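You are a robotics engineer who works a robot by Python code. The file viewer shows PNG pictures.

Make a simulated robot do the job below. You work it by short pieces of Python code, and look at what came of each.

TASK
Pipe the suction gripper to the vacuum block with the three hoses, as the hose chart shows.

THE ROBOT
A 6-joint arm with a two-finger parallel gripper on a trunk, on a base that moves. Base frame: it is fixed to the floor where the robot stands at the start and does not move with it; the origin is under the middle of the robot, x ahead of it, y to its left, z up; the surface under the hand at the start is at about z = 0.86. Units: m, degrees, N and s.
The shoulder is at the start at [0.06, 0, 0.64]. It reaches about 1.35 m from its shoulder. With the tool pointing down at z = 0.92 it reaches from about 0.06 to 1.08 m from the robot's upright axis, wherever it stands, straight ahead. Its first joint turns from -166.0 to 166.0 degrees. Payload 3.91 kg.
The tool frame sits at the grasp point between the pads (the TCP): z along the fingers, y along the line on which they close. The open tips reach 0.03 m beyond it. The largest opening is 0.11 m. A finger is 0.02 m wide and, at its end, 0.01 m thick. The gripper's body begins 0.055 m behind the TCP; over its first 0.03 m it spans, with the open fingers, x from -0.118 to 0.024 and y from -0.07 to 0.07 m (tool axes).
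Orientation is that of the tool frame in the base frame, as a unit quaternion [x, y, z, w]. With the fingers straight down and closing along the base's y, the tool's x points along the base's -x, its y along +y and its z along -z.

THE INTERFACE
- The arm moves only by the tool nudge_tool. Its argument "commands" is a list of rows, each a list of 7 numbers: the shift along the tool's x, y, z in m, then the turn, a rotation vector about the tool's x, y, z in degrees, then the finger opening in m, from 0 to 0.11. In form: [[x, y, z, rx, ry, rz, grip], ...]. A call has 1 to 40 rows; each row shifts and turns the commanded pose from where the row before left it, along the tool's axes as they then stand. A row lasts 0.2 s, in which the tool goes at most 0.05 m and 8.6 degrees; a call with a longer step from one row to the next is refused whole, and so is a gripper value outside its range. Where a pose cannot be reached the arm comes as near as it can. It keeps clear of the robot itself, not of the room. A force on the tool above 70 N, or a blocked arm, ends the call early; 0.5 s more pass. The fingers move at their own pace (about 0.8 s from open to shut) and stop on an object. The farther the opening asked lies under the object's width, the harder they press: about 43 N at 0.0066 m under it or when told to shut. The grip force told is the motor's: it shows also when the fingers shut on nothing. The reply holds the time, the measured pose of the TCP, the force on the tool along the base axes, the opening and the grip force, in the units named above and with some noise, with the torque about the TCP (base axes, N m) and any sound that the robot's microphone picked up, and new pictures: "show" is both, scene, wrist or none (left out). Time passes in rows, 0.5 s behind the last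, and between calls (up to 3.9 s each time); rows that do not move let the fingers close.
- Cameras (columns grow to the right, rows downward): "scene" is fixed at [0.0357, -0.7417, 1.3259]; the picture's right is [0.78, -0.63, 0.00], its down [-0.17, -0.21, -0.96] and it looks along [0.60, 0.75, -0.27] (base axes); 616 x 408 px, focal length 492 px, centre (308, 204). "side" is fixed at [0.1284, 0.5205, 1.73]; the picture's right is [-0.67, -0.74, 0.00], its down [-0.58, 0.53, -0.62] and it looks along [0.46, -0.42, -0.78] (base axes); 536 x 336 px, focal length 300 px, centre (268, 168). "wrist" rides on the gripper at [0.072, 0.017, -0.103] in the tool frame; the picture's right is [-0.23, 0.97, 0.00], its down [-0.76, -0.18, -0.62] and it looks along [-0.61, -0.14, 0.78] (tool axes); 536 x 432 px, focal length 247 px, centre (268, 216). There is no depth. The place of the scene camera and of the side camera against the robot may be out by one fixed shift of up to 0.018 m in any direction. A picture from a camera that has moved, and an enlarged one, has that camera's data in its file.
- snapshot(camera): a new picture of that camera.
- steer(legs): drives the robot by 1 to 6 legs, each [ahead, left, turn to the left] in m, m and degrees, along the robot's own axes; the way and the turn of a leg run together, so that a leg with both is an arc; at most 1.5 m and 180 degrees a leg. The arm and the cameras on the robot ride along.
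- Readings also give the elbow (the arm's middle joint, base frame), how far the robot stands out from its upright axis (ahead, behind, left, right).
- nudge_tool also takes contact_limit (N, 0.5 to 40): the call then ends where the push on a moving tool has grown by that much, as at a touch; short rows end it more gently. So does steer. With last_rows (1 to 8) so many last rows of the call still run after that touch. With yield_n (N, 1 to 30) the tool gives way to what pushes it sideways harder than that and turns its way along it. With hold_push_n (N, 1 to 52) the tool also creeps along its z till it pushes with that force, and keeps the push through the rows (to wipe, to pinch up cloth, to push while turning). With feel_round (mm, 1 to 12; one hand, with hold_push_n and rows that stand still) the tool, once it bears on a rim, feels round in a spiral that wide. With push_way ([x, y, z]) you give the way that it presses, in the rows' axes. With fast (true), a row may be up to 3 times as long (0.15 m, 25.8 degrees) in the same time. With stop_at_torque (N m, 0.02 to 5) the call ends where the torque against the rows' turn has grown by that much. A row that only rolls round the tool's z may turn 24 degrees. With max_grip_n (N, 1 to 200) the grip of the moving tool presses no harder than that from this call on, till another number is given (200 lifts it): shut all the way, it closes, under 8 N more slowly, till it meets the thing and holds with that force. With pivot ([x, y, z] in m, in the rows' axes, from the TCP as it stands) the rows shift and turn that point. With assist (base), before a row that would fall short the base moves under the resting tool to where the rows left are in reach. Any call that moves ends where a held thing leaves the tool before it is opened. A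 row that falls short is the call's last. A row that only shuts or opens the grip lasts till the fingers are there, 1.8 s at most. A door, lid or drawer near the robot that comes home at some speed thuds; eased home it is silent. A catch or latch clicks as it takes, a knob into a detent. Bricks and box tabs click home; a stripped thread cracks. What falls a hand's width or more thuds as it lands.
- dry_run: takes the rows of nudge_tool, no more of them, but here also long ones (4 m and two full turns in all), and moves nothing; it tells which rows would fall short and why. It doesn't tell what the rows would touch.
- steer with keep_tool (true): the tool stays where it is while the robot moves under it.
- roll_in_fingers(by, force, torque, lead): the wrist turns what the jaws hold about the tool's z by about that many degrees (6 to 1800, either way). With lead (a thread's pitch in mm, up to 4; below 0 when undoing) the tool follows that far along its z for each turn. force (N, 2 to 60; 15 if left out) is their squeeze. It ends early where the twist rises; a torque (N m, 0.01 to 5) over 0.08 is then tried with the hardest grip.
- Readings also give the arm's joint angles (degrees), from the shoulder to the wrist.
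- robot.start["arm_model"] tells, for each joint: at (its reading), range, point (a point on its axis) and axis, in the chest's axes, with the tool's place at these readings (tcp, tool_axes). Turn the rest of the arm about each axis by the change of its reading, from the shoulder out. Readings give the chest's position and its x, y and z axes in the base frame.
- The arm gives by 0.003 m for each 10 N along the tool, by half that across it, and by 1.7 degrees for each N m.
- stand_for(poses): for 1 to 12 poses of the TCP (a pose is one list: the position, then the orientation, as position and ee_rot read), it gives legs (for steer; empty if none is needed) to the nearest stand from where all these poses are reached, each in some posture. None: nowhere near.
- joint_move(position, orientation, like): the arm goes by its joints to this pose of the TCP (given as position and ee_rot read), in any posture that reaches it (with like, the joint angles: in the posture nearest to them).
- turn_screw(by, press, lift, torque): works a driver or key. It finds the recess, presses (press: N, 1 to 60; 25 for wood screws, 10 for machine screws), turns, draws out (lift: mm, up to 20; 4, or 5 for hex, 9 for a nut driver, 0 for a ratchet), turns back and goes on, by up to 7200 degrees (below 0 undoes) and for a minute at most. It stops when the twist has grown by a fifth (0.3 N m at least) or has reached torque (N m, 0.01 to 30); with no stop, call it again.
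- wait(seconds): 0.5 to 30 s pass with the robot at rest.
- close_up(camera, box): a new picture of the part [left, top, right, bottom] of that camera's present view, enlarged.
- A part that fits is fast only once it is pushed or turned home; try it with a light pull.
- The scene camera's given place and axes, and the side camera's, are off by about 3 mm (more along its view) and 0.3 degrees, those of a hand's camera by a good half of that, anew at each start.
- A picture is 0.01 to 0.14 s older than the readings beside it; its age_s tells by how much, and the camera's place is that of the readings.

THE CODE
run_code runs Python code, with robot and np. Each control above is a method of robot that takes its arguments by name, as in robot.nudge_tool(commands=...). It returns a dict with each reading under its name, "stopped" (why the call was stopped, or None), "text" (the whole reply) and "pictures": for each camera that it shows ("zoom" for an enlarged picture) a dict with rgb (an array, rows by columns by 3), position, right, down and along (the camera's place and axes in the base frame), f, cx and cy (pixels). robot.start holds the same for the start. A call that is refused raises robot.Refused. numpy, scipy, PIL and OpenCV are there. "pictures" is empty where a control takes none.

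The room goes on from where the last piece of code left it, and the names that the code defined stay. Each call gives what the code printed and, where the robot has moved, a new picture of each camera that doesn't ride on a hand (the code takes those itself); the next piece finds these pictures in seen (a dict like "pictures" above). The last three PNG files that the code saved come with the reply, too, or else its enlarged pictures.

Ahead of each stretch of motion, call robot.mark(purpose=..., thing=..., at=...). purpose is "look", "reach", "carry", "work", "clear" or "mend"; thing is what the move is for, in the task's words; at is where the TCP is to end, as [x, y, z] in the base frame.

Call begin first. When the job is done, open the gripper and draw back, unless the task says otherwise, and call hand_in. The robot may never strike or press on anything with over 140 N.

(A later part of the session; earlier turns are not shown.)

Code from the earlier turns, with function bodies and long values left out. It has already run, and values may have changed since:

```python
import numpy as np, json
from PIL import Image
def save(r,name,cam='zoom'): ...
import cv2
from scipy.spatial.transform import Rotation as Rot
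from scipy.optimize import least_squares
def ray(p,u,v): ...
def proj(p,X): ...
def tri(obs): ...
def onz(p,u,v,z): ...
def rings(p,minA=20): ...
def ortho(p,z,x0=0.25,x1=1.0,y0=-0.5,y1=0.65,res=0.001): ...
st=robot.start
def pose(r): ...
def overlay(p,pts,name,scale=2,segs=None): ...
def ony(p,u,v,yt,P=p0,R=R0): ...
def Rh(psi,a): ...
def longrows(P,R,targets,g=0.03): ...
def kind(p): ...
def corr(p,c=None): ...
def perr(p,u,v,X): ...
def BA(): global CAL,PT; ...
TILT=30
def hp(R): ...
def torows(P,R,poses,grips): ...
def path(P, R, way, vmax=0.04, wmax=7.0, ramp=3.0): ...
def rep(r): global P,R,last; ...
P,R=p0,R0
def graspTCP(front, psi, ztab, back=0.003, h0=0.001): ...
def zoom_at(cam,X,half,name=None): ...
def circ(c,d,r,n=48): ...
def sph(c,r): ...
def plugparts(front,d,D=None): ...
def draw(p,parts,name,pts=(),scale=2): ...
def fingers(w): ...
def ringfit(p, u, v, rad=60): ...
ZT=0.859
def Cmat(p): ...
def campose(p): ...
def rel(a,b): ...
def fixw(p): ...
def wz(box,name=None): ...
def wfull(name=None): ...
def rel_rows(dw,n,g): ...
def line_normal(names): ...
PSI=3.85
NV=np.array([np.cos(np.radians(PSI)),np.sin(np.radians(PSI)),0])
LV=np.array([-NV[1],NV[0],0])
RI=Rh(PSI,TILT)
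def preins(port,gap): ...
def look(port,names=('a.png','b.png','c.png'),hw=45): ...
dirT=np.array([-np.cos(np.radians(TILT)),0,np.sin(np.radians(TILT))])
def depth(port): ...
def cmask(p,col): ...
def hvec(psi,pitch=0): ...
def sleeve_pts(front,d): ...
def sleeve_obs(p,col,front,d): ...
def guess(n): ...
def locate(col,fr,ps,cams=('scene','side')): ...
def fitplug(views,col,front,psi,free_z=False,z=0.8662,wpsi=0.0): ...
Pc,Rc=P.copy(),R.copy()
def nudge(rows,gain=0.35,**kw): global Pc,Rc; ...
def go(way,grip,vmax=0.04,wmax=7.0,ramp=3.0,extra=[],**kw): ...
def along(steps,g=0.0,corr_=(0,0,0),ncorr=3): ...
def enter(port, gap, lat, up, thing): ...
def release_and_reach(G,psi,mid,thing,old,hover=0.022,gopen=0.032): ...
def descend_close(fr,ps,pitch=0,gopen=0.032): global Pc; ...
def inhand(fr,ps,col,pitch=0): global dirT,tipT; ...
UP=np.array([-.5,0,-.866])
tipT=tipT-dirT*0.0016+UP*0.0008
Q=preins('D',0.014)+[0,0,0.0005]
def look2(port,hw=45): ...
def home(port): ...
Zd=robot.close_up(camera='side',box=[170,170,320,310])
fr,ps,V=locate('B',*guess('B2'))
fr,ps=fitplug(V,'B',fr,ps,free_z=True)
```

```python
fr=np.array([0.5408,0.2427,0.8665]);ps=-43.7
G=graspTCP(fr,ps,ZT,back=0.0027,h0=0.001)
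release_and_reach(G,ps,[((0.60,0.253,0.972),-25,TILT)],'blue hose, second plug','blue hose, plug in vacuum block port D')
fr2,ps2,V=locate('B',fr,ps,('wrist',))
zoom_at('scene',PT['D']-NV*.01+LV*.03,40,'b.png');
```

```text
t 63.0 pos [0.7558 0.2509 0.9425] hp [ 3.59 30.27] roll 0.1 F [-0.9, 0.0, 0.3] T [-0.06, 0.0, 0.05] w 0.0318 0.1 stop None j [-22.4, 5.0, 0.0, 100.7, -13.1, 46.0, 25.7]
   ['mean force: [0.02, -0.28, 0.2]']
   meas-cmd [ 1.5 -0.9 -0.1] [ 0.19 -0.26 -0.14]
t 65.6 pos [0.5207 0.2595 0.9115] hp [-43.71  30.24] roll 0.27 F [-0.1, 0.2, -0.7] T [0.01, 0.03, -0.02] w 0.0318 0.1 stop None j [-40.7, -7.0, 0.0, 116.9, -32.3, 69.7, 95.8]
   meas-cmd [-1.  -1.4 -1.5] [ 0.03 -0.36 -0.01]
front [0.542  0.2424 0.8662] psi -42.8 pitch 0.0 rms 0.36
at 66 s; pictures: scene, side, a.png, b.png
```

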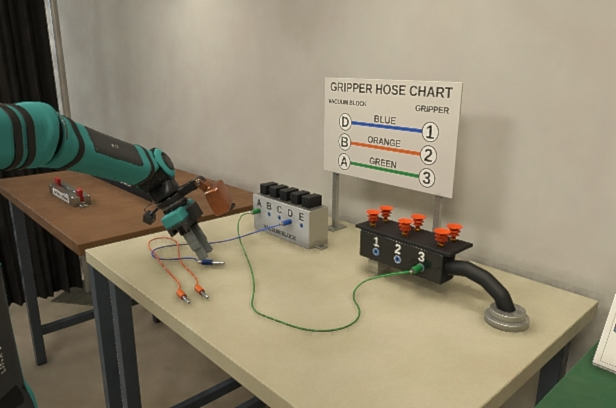

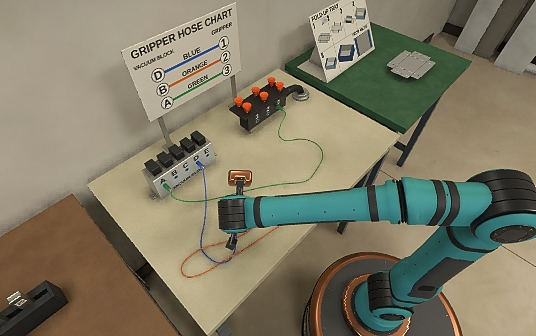

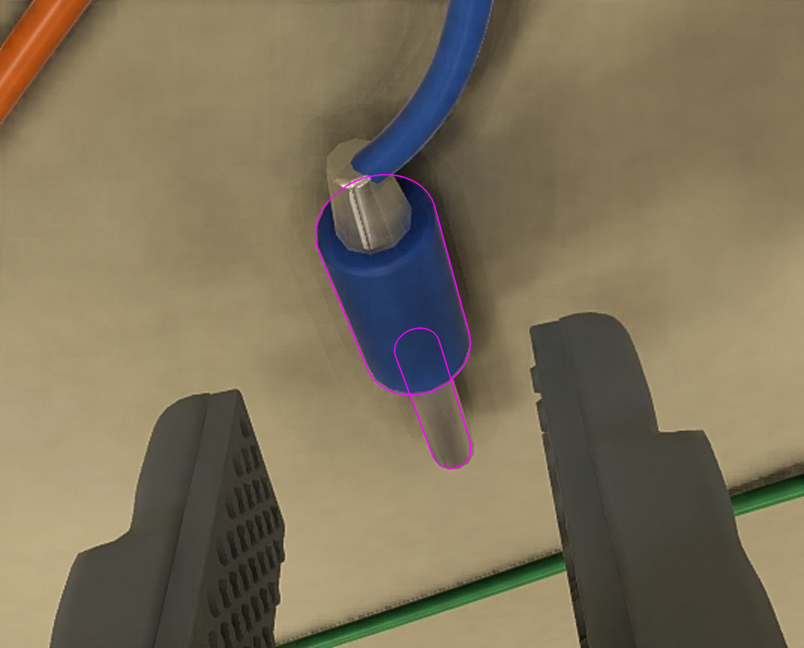

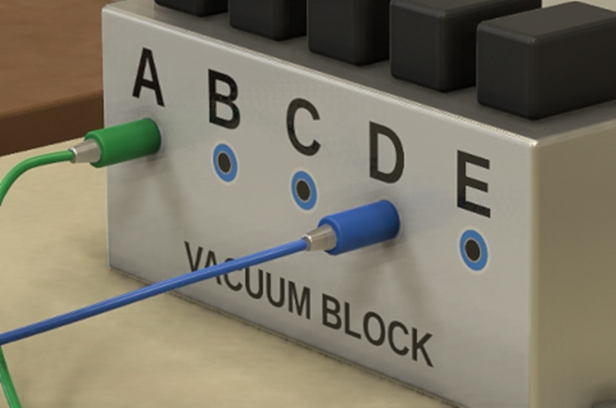

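```python
frm=(fr+fr2)/2; psm=(ps+ps2)/2
descend_close(frm,psm,-0.3)
inhand(np.array([frm[0],frm[1],0.8666]),psm,'B',-0.3)
```

```text
aim [0.5222 0.2606 0.8912]
t 67.3 pos [0.5203 0.2592 0.8915] hp [-43.02  29.71] roll -0.13 F [1.0, 0.7, 0.1] T [-0.01, 0.02, 0.01] w 0.0123 42.9 stop None j [-40.5, -6.2, 0.0, 118.3, -32.2, 67.8, 96.0]
   ['mean force: [0.05, -0.09, -0.24]']
   meas-cmd [-1.9 -1.4  0.3] [-0.1   0.08  0.24]
front [-0.0109  0.0023  0.0349] dir angle 30.00913974793437
axial shift -0.6026225701494426
tipT [-0.0364  0.      0.0496]
at 67 s; pictures: scene, side, a.png, b.png
```

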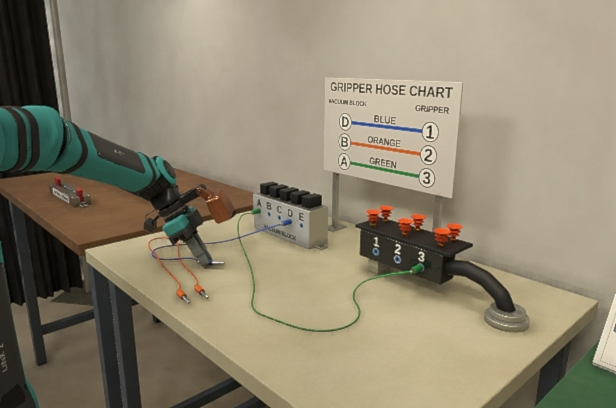

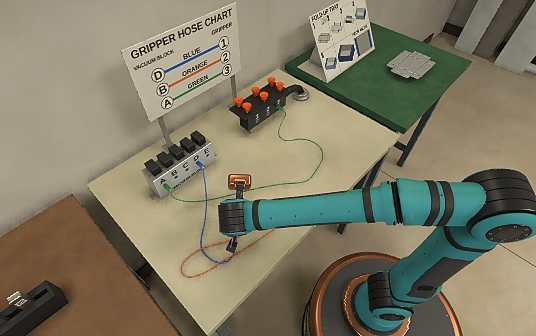

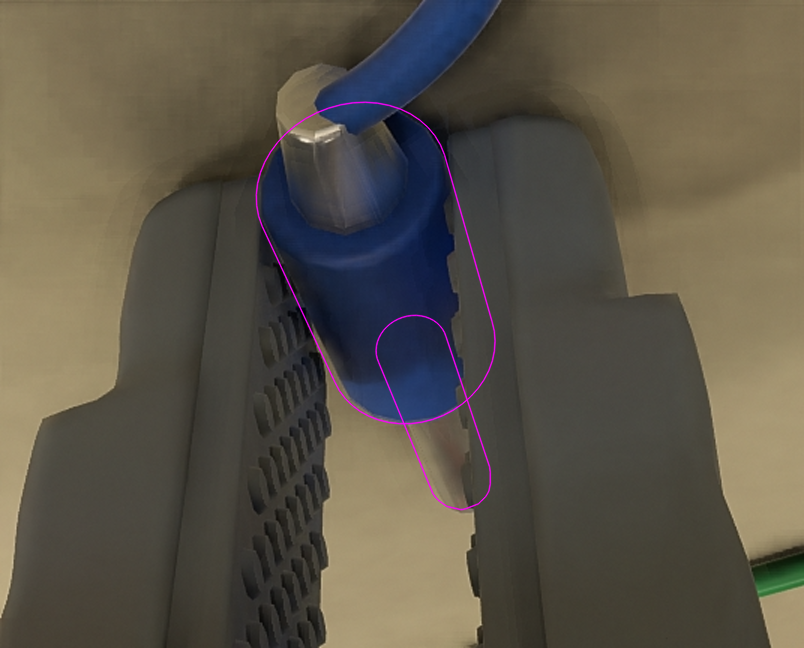

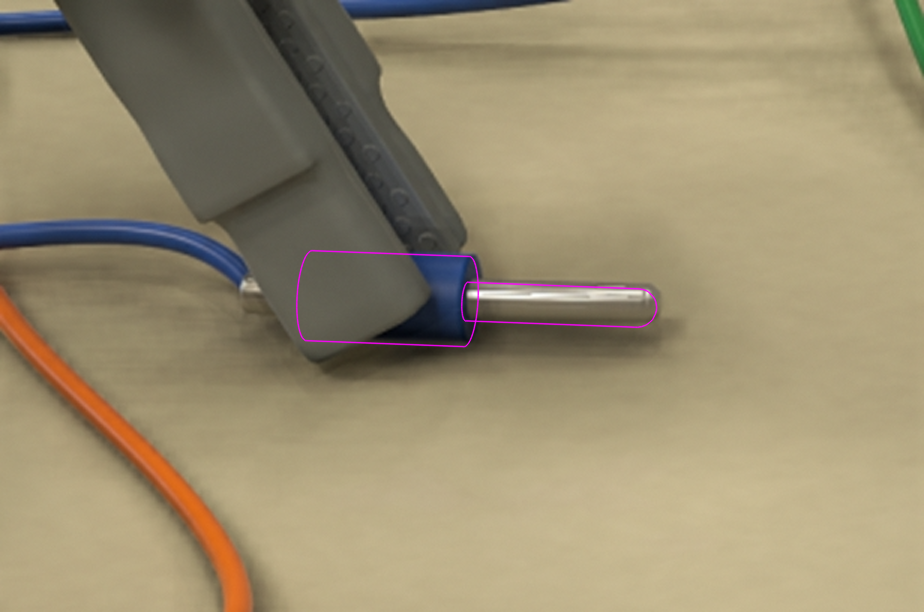

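```python
Q=preins('1',0.014)+[0,0,0.0005]; print(Q)
robot.mark(purpose='carry',thing='blue hose, second plug to gripper port 1',at=[float(x) for x in preins('1',-0.03)])
go([(P+[0.012,-0.014,0.026],-43,TILT),((0.635,0.09,0.948),-28,TILT),(Q+[-0.028,0.022,0.003],-4,TILT),(Q,PSI,TILT)],0.0,vmax=0.022,wmax=6.0)
print(depth('1'))
s5,w7=look2('1')
save(robot.close_up(camera='scene',box=[130,205,350,335]),'c.png');
```

```text
[ 0.7312 -0.0468  0.9438]
t 72.7 pos [ 0.731  -0.0478  0.9432] hp [ 3.73 29.91] roll 0.19 F [-0.3, 0.0, -0.6] T [0.0, 0.04, 0.01] w 0.0123 43.0 stop None j [5.5, -1.5, 0.0, 108.0, 7.0, 44.0, -13.0]
   meas-cmd [-0.2 -1.  -0.6] [ 0.18  0.1  -0.12]
[-14.3  -1.1  -0.2]
at 73 s; pictures: scene, side, a.png, b.png, c.png
```

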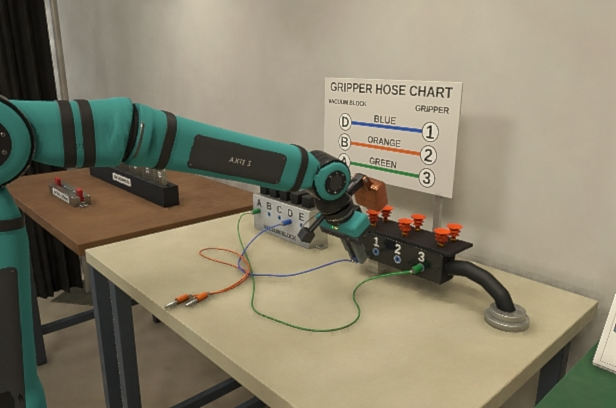

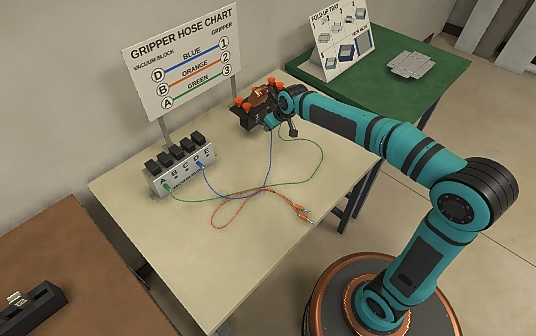

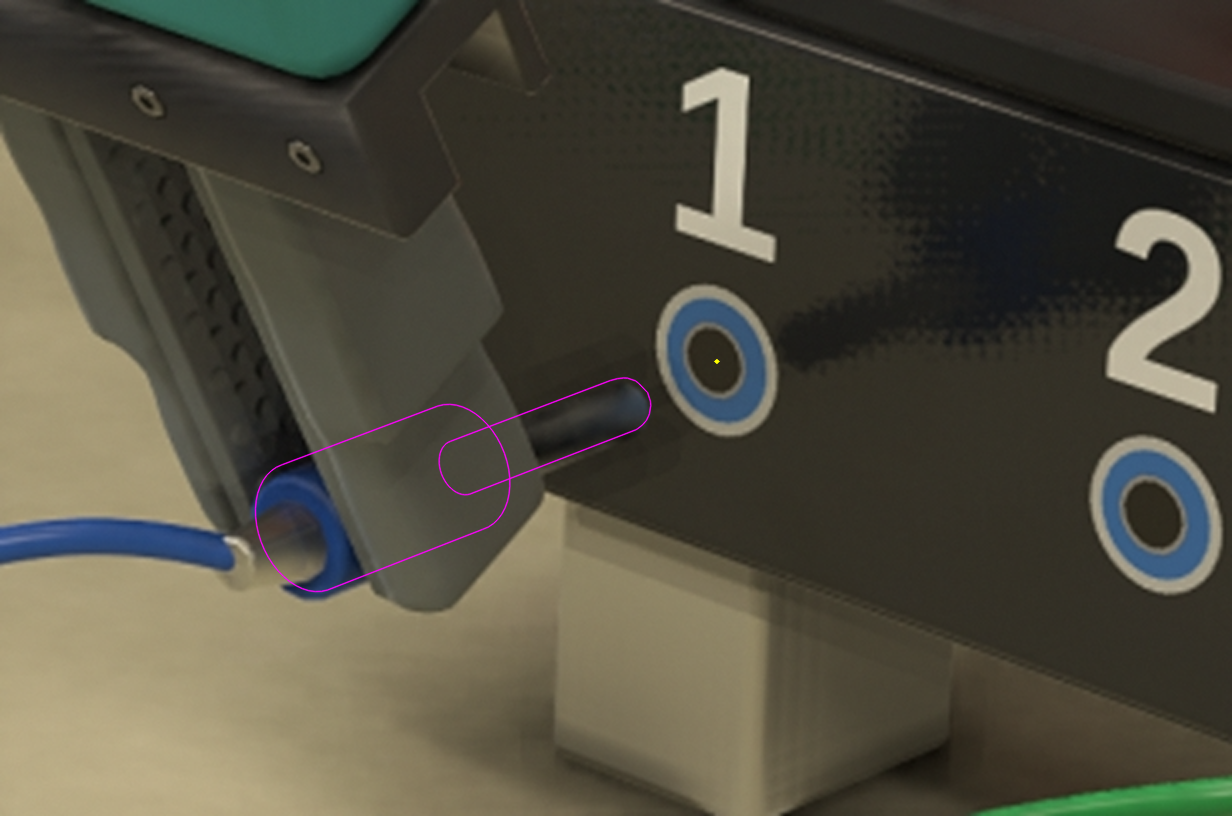

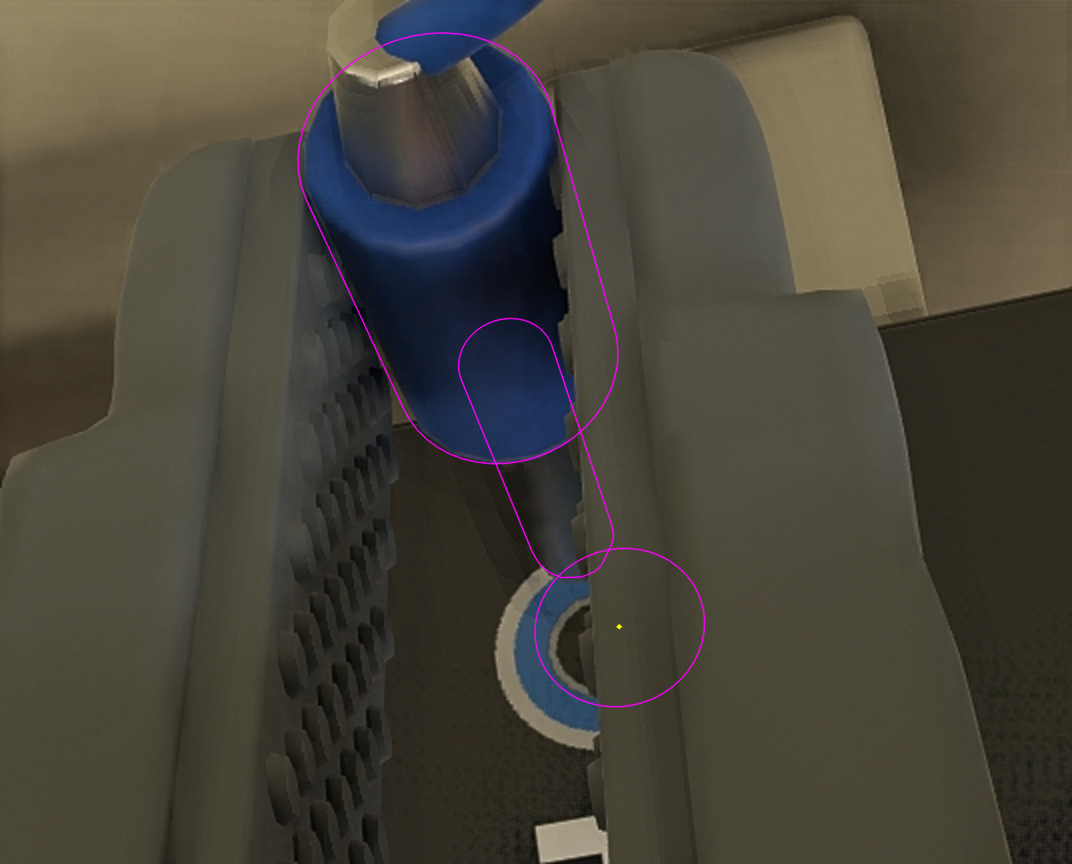

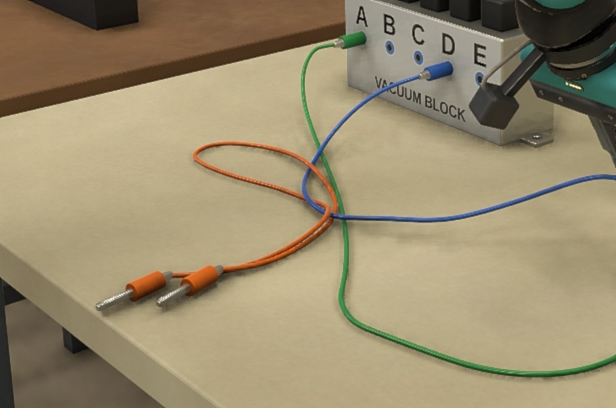

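```python
enter('1',15.0,-0.6,1.1,'blue hose, plug into gripper port 1')
if not last['stopped'] and depth('1')[0]>7: w=home('1')
else: look2('1')
Zd=save(robot.close_up(camera='side',box=[270,185,330,230]),'b.png')
Zs=save(robot.close_up(camera='scene',box=[155,270,235,322]),'c.png')
```

```text
t 75.5 pos [ 0.7578 -0.045   0.9454] hp [ 3.79 29.7 ] roll 0.42 F [-3.2, 0.3, -0.9] T [-0.03, 0.04, 0.02] w 0.0123 43.1 stop None j [5.1, 1.0, 0.0, 105.1, 6.8, 44.5, -12.5]
[12.6  0.1  1.8]
cmd depth 12.906353171164174 13.506467149941216
t 78.7 pos [ 0.7744 -0.0443  0.9454] hp [ 3.78 28.87] roll 0.45 F [-25.8, -2.6, 0.8] T [-0.03, 0.45, 0.0] w 0.0123 43.2 stop None j [4.8, 3.0, 0.0, 102.7, 6.2, 45.8, -11.8]
   ['mean force: [-25.24, -1.83, 0.71]', 'heard: snap']
[28.8 -0.3  1. ]
t 80.0 pos [ 0.7738 -0.0439  0.9453] hp [ 3.62 30.05] roll 0.22 F [5.2, -1.3, 2.1] T [-0.03, -0.09, -0.08] w 0.0123 42.6 stop None j [4.8, 2.3, 0.0, 103.6, 6.4, 44.3, -11.9]
   ['mean force: [3.89, -1.44, 1.67]']
[28.8 -0.1  2. ]
at 80 s; pictures: scene, side, a.png, b.png, c.png
```

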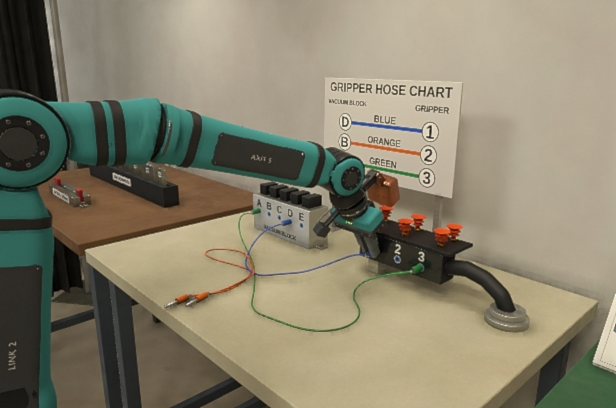

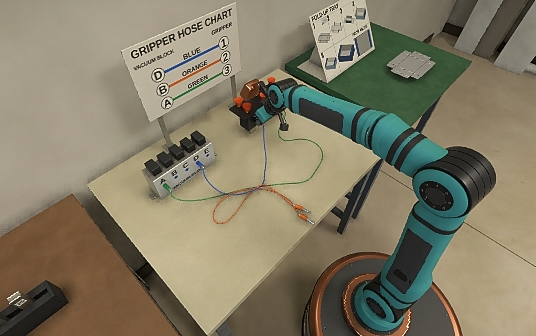

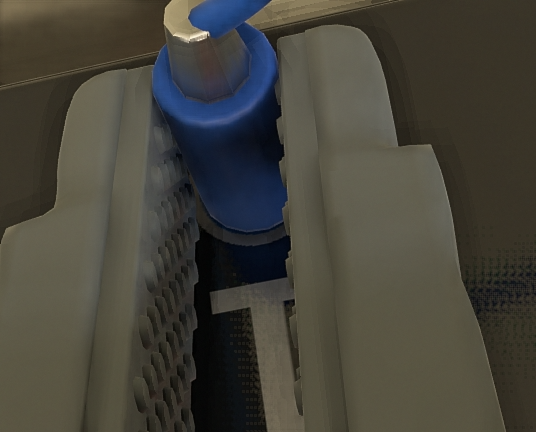

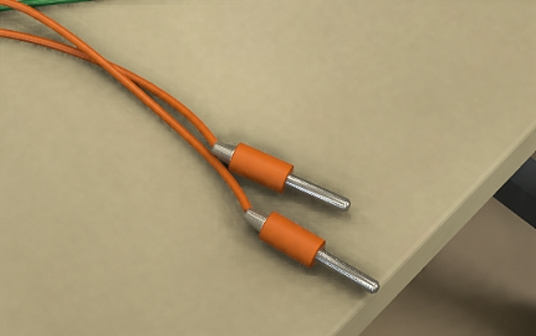

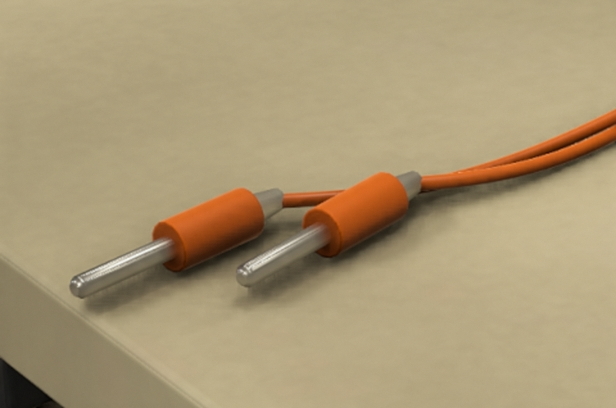

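```python
OP={}
for n,(dt,db,st_,sb) in {'O1':((351,206),(214,148),(240,274),(419,180)),'O2':((379,289),(247,214),(73,287),(281,197))}.items():
    T,r1=tri([(corr(Zd),*dt),(corr(Zs),*st_)]);B,r2=tri([(corr(Zd),*db),(corr(Zs),*sb)]);d=T-B
    ps=np.degrees(np.arctan2(d[1],d[0]));print(n,T,B,r1,r2,np.linalg.norm(d),ps,np.degrees(np.arcsin(d[2]/np.linalg.norm(d))))
    fr=T-d/np.linalg.norm(d)*.03
    OP[n]=(fr,ps); fitplug([Zd,Zs],'O',fr,ps)
Zt=save(robot.close_up(camera='side',box=[195,150,330,235]),'x.png')
Image.fromarray(ortho(corr(Zt),0.864,0.33,0.78,-0.05,0.42,0.0005)).save('a.png')
save(robot.close_up(camera='scene',box=[200,238,285,294]),'b.png')
save(robot.close_up(camera='side',box=[228,175,290,214]),'c.png');
```

```text
O1 [0.3938 0.079  0.8686] [0.4563 0.1016 0.8666] [0.0003 0.0003] [0.0007 0.0007] 0.06650949699429609 -160.08085784523132 1.6875073318923306
front [0.4237 0.0897 0.8662] psi -155.6 pitch 0.0 rms 1.60
O2 [0.3581 0.0997 0.8681] [0.4225 0.1149 0.867 ] [0.0002 0.0002] [0.0006 0.0006] 0.06615299244431838 -166.72112178556645 0.9950286224717656
front [0.3881 0.1064 0.8662] psi -165.9 pitch 0.0 rms 0.46
at 80 s; pictures: a.png, b.png, c.png
```

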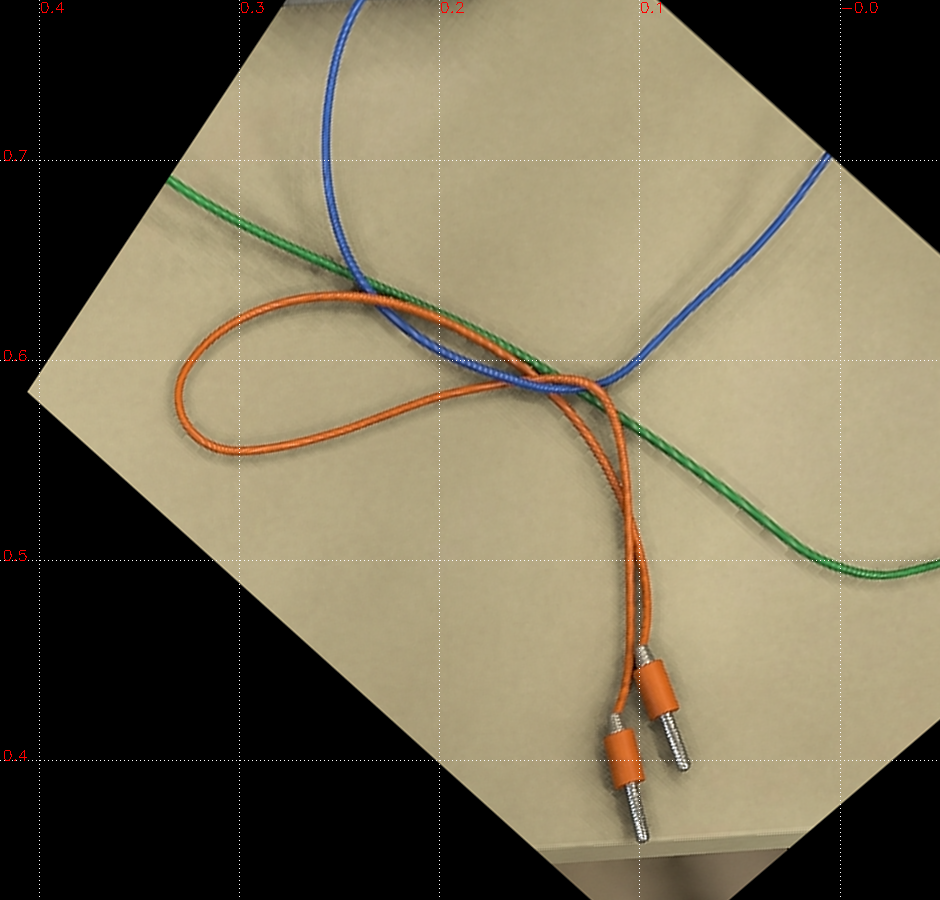

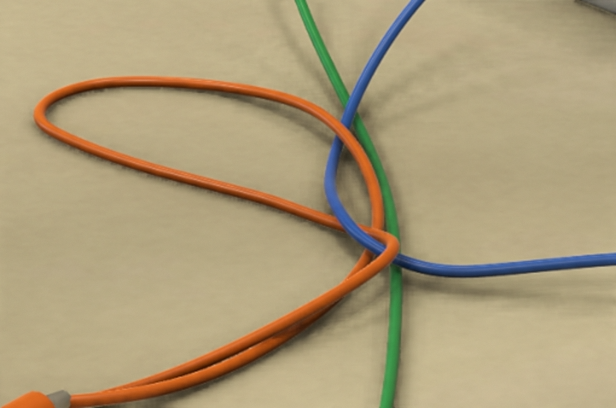

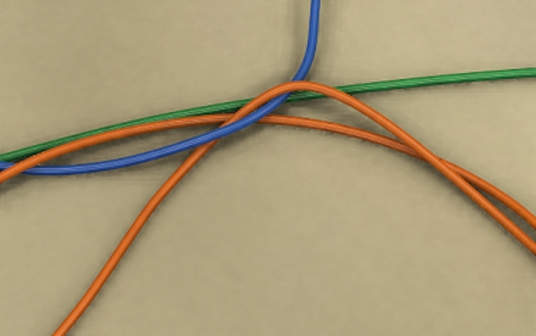

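```python
AM=st['arm_model'];CH=np.array(last['chest position']);CA=np.array(last['chest axes']).T
def fk(q):
    M=np.eye(3);t=np.zeros(3)
    for i in range(7):
        a=np.array(AM['axis'][i])
        if np.linalg.norm(a)<.5: continue
        Rj=Rot.from_rotvec(a/np.linalg.norm(a)*np.radians(q[i]-AM['at'][i])).as_matrix();p=np.array(AM['point'][i])
        t=t+M@(p-Rj@p);M=M@Rj
    return CH+CA@(M@np.array(AM['tcp'])+t),CA@M@np.array(AM['tool_axes']).T
print(fk(last['joint angles'])[0],P,hp(fk(last['joint angles'])[1]))
def ik(p,r,q0):
    def f(x):
        a,b=fk(np.insert(x,2,0));return np.concatenate([(a-p)*100,Rot.from_matrix(b.T@r).as_rotvec()*20])
    return least_squares(f,np.delete(q0,2)).x.round(1)
fr,ps=OP['O2']
for h in(-166,-160,-157,-155,-152):
    G=graspTCP(fr,h,ZT);print(h,G,ik(G,Rh(h,30),[-15,-10,0,120,0,100,170]))
for h in(194,190,187,185):
    G=graspTCP(fr,h,ZT);print(h,G,ik(G,Rh(h,30),[-15,-10,0,120,0,100,-170]))
```

```text
[ 0.7707 -0.0433  0.9485] [ 0.7738 -0.0439  0.9453] (np.float64(3.7622121625780016), np.float64(30.24825049724534))
-166 [0.4132 0.1131 0.891 ] [-17.   -9.5 121.7   1.5  97.7 182.8]
-160 [0.4123 0.1157 0.891 ] [-18.6  -9.4 121.7  -0.7  97.7 178.7]
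-157 [0.4118 0.117  0.891 ] [-19.4  -9.5 121.7  -1.8  97.7 176.7]
-155 [0.4114 0.1179 0.891 ] [-20.   -9.5 121.8  -2.5  97.6 175.3]
-152 [0.4108 0.1191 0.891 ] [-20.8  -9.6 121.8  -3.6  97.5 173.3]
194 [0.4132 0.1131 0.891 ] [ -17.    -9.5  121.7    1.5   97.7 -177.2]
190 [0.4135 0.1112 0.891 ] [ -15.9   -9.5  121.8    3.    97.6 -174.5]
187 [0.4137 0.1099 0.891 ] [ -15.1   -9.6  121.8    4.1   97.5 -172.5]
185 [0.4138 0.1089 0.891 ] [ -14.5   -9.7  121.9    4.8   97.4 -171.1]
at 80 s; pictures: none, as the robot has not moved
```

```python
sh=np.array([0,0.15,0])
for n in('O2','O1'):
    fr,ps=OP[n];G=graspTCP(fr,ps,ZT);print(n,fr,ps,G,ik(G-sh,Rh(ps,30),[0,-10,0,120,0,100,160]))
for n in '2B': print(n,ik(preins(n,-.03)-sh,RI,[0,5,0,100,0,45,0]))
mid=np.array([0.475,-0.045,0.975]);print(ik(mid,Rh(-135,30),[0,-10,0,120,0,100,130]))
poses=path(Pc,Rc,[(P-NV*0.025+[0,0,0.035],PSI,TILT),((0.62,-0.05,1.0),-55,TILT),(mid,-135,TILT)],0.04,7.5)
print(len(poses),robot.dry_run(commands=torows(Pc,Rc,poses,[0.024]*len(poses)))['text'])
```

```text
O2 [0.3873 0.1066 0.8676] -166.72112178556645 [0.4132 0.1127 0.891 ] [  1.7 -11.5 123.5  -7.5  97.  166. ]
O1 [0.422  0.0892 0.8677] -160.08085784523132 [0.447  0.0983 0.891 ] [  2.   -8.4 120.8 -10.8  95.7 159.7]
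2 [ 23.    8.1  97.3  17.5  48.7 -35.4]
B [-17.4   2.9 103.4  -9.6  44.7  18.6]
[ -3.2  -9.9 113.1 -19.7  99.5 138.9]
23 every row is in reach
at 80 s; pictures: scene, side
```

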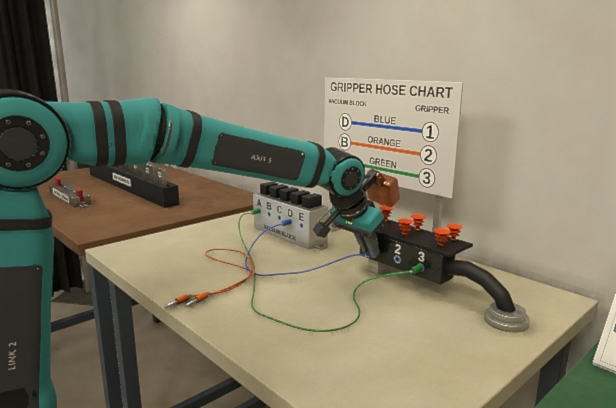

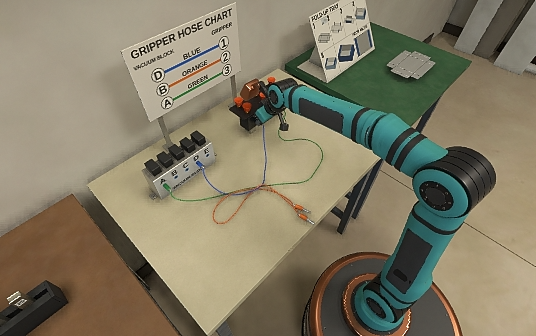

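```python
fr,ps=OP['O2'];G=graspTCP(fr,ps,ZT,back=0.0027)
robot.mark(purpose='clear',thing='blue hose, plug in gripper port 1',at=[float(x) for x in P-NV*0.025+[0,0,0.035]])
nudge([[0,0,0,0,0,0,0.024]])
robot.mark(purpose='reach',thing='orange hose, first plug',at=[float(x) for x in G])
mid=np.array([0.455,-0.06,0.975])
go([(P-NV*0.025+[0,0,0.035],PSI,TILT),((0.62,-0.053,0.995),-55,TILT),(mid,-140,TILT)],0.024,vmax=0.04,wmax=7.5)
r=rep(robot.steer(legs=[[0,0.18,0]]));print(r['robot x, y, heading'],r['chest position'])
Pc,Rc=P.copy(),R.copy()
w=wfull('a.png')
```

```text
t 81.5 pos [ 0.7733 -0.0439  0.9449] hp [ 3.62 30.05] roll 0.22 F [0.0, -0.1, -0.8] T [0.0, -0.01, -0.01] w 0.0247 0.1 stop None j [4.8, 2.4, 0.0, 103.6, 6.4, 44.2, -11.8]
   ['mean force: [-0.39, -0.61, 0.3]']
   meas-cmd [1.9 1.1 0.2] [ 0.15 -0.07 -0.19]
t 86.6 pos [ 0.4566 -0.0607  0.976 ] hp [-139.99   29.91] roll -0.16 F [-0.8, -0.2, 0.4] T [0.01, -0.03, 0.01] w 0.0247 0.0 stop None j [-0.6, -11.3, 0.0, 114.1, -18.6, 100.6, 141.0]
   meas-cmd [ 1.6 -0.7  1. ] [0.19 0.03 0.01]
t 88.4 pos [0.4571 0.1206 0.9758] hp [-140.07   30.15] roll -0.22 F [0.2, 0.5, 1.2] T [0.01, 0.03, 0.01] w 0.0247 0.0 stop None j [-0.7, -11.3, 0.0, 114.1, -18.7, 100.8, 141.0]
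[0.0023, 0.1776, 0.0] [0.0623, 0.1797, 0.6393]
at 88 s; pictures: scene, side, a.png
```

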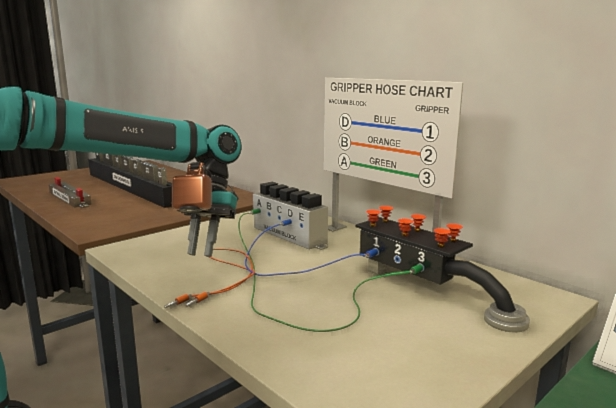

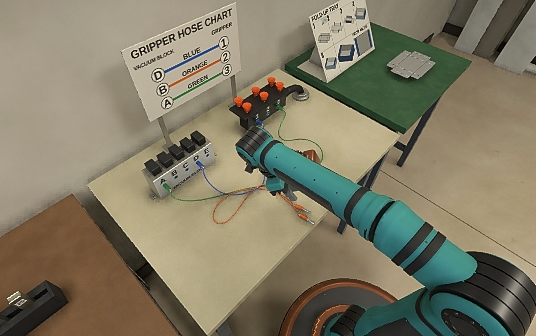

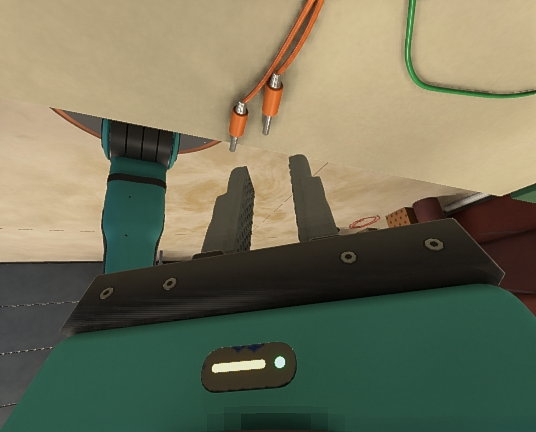

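```python
w=wz([205,60,315,160]);parts=plugparts(OP['O2'][0],hvec(OP['O2'][1],1))+plugparts(OP['O1'][0],hvec(OP['O1'][1],1.5))
draw(w,parts,'a.png',scale=1.5)
for n in OP: fitplug([w],'O',*OP[n],z=0.867)
s=zoom_at('scene',P+[-.02,0,-.06],60);draw(s,parts,'b.png',fingers(0.0247))
```

```text
front [0.4229 0.0885 0.867 ] psi -159.8 pitch 0.0 rms 0.15
front [0.3888 0.1062 0.867 ] psi -167.1 pitch 0.0 rms 0.26
at 88 s; pictures: a.png, b.png
```

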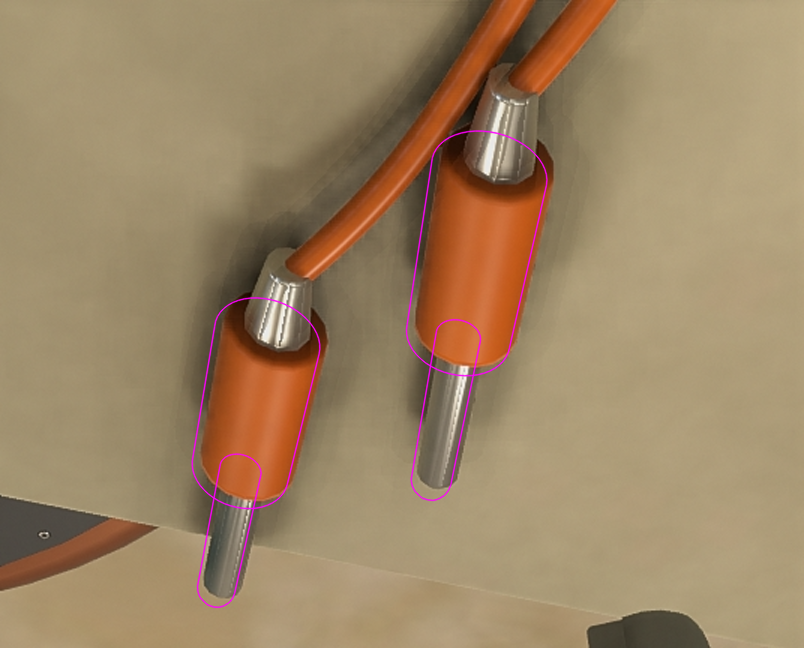

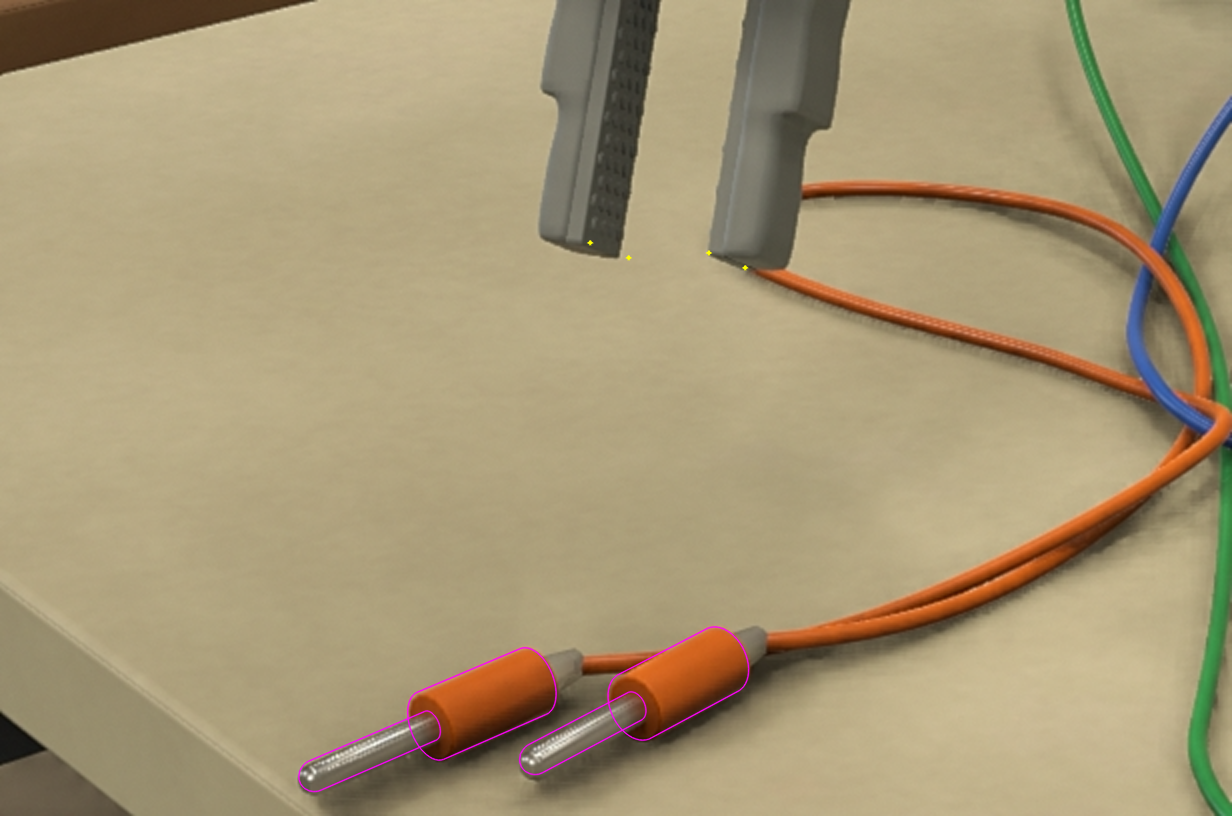

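```python
fr=np.array([0.3880,0.1064,0.867]);ps=-166.9
G=graspTCP(fr,ps,ZT,back=0.0027)
go([(G+[0.008,0.002,0.045],-160,TILT),(G+[0,0,0.019],ps,TILT)],0.024,vmax=0.025,wmax=6,ramp=2.5)
fr2,ps2,V=locate('O',fr,ps,('wrist',))
```

```text
t 90.1 pos [0.4134 0.1109 0.9096] hp [-166.85   30.01] roll 0.28 F [-1.4, 0.4, 1.0] T [0.0, 0.02, -0.03] w 0.0247 0.1 stop None j [5.6, -12.0, 0.0, 121.7, -9.6, 98.6, 162.3]
   meas-cmd [-0.3 -1.5 -0.4] [-0.27 -0.06  0.05]
front [0.3875 0.1077 0.8662] psi -169.9 pitch 0.0 rms 1.91
at 90 s; pictures: scene, side, a.png
```

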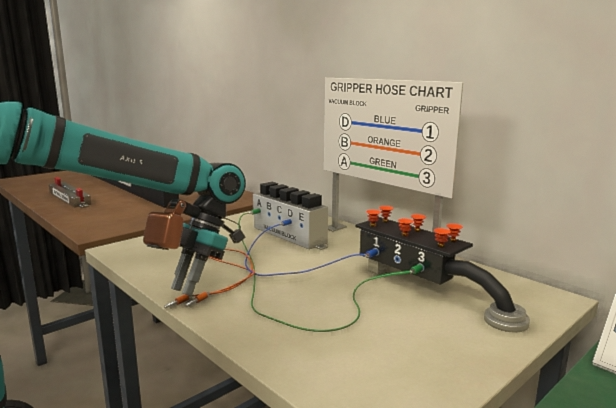

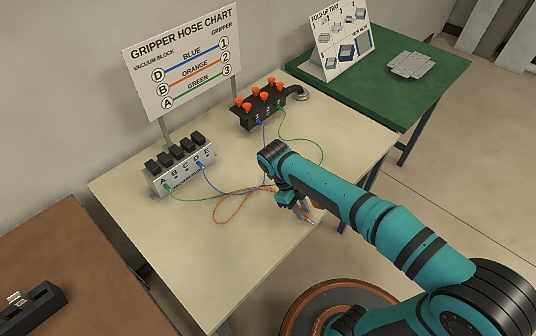

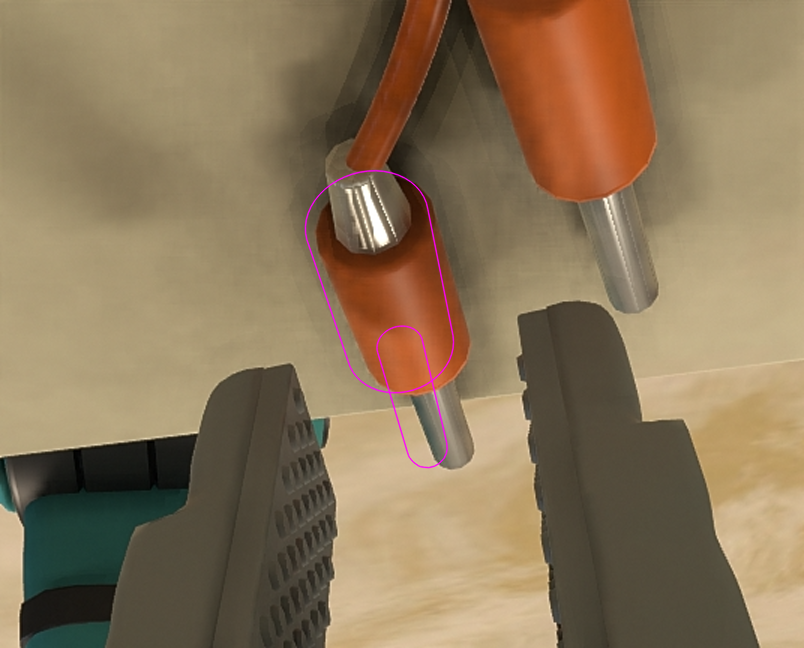

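```python
_cm=cmask
def cmask(p,col):
    if col!='O': return _cm(p,col)
    hsv=cv2.cvtColor(cv2.GaussianBlur(p['rgb'],(0,0),0.8),cv2.COLOR_RGB2HSV).astype(int);h,s,v=hsv[...,0]*2,hsv[...,1],hsv[...,2]
    return (h<31)&(s>105)&(v>25)
fr2,ps2=fitplug(V,'O',fr,ps,z=0.867,wpsi=.2)
G=graspTCP(fr2,ps2,ZT,back=0.0027);Rg=Rh(ps2,TILT)
fb=[np.array([G+Rg@[x,s*y,z] for x in(-.01,.01) for y in(.0123,.0223) for z in(.03,.018)]) for s in(1,-1)]
draw(V[0],plugparts(fr2,hvec(ps2))+fb,'a.png',scale=1.5)
print(R.T@(fr2-P))
```

```text
front [0.3869 0.1052 0.867 ] psi -166.5 pitch 0.0 rms 0.07
[-0.0022 -0.0007  0.0504]
at 90 s; pictures: a.png
```

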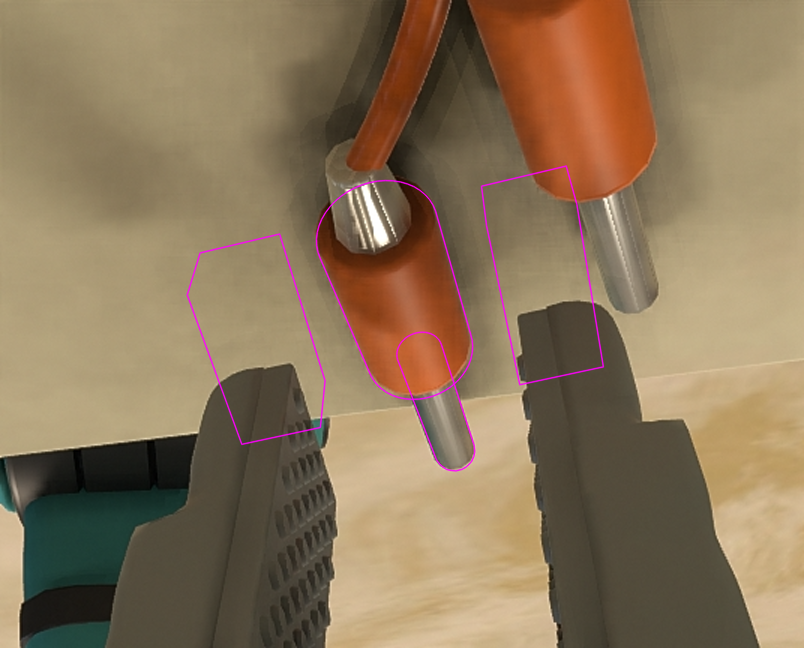

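```python
frm=0.3*fr+0.7*fr2; psm=-166.6
yv=Rh(psm,TILT)[:,1]; frm=frm+yv*((fr2-frm)@yv)
descend_close(frm-yv*0.0015,psm,0.5,gopen=0.024)
inhand(np.array([frm[0],frm[1],0.867]),psm,'O',0.5)
```

```text
aim [0.4126 0.1129 0.8912]
t 92.0 pos [0.4111 0.1135 0.8907] hp [-166.86   30.42] roll -0.24 F [-0.6, -0.1, -0.8] T [-0.01, -0.01, -0.03] w 0.0125 42.9 stop None j [5.5, -11.5, 0.0, 123.3, -9.3, 97.0, 162.5]
   ['mean force: [-0.27, 0.01, 0.19]']
   meas-cmd [-1.5  0.6 -0.5] [ 0.25 -0.02 -0.26]
front [-0.0096  0.0027  0.0331] dir angle 29.920518885897824
axial shift -0.16785212848676825
tipT [-0.0355  0.      0.048 ]
at 92 s; pictures: scene, side, a.png, b.png
```

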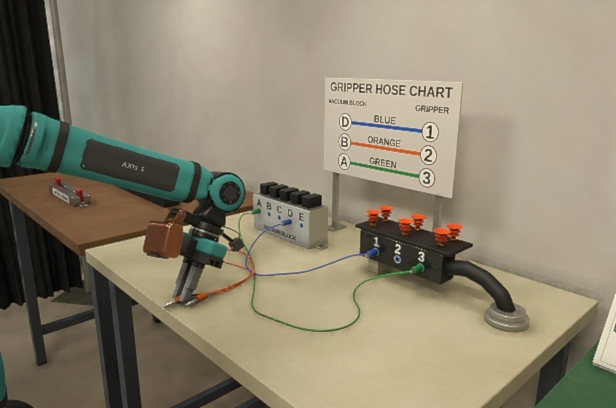

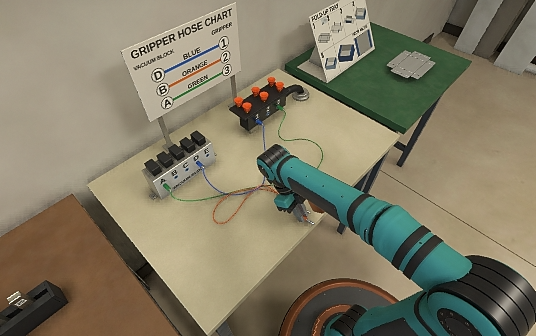

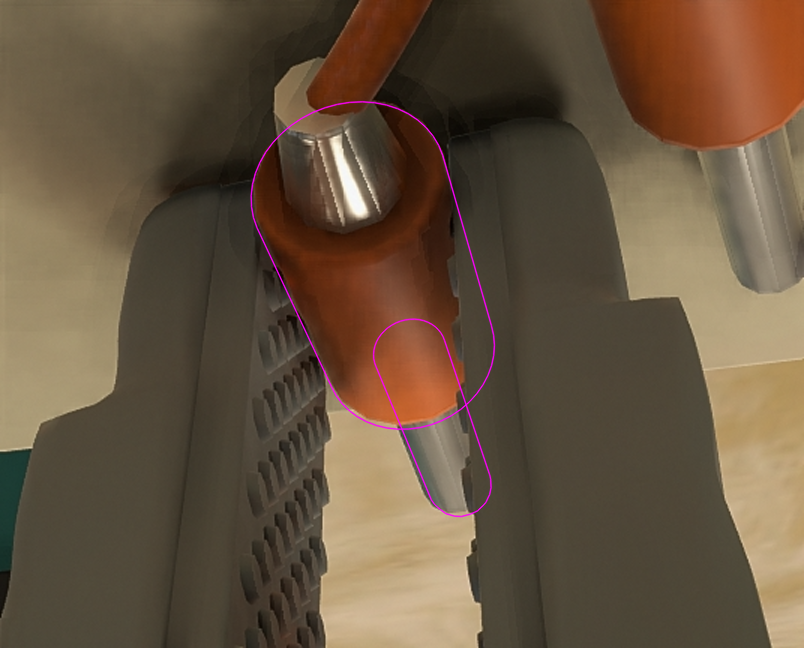

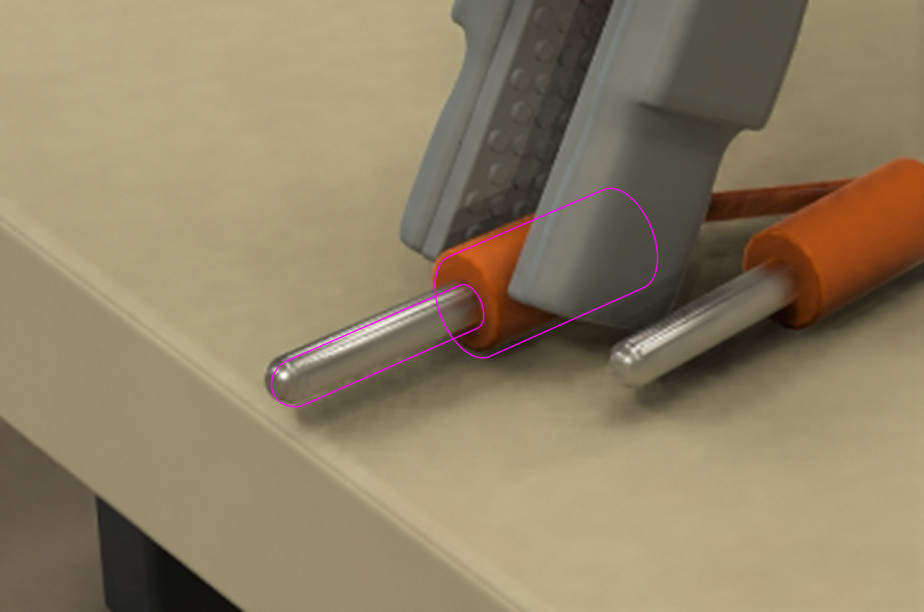

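```python
tipT=tipT-UP*0.0003
Q=preins('2',0.014)+[0,0,0.0008]; print(Q)
robot.mark(purpose='carry',thing='orange hose, first plug to gripper port 2',at=[float(x) for x in preins('2',-0.03)])
go([(P+[0.003,-0.004,0.035],-162,TILT),((0.47,0.03,0.955),-112,TILT),((0.585,-0.06,0.955),-52,TILT),(Q+[-0.04,0.008,0.003],-6,TILT),(Q,PSI,TILT)],0.0,vmax=0.024,wmax=7.0)
print(depth('2'))
s5,w7=look2('2')
save(robot.close_up(camera='scene',box=[150,205,370,335]),'c.png');
```

```text
[ 0.7368 -0.1065  0.9436]
t 98.3 pos [ 0.7365 -0.1066  0.9428] hp [ 3.87 29.81] roll 0.28 F [-0.5, 0.1, -0.5] T [0.01, 0.0, -0.02] w 0.0125 43.4 stop None j [27.1, 5.5, 0.0, 100.0, 19.9, 49.9, -40.6]
   meas-cmd [-0.3 -0.1 -0.8] [0.26 0.21 0.02]
[-14.3   0.1  -0.2]
at 99 s; pictures: scene, side, a.png, b.png, c.png
```

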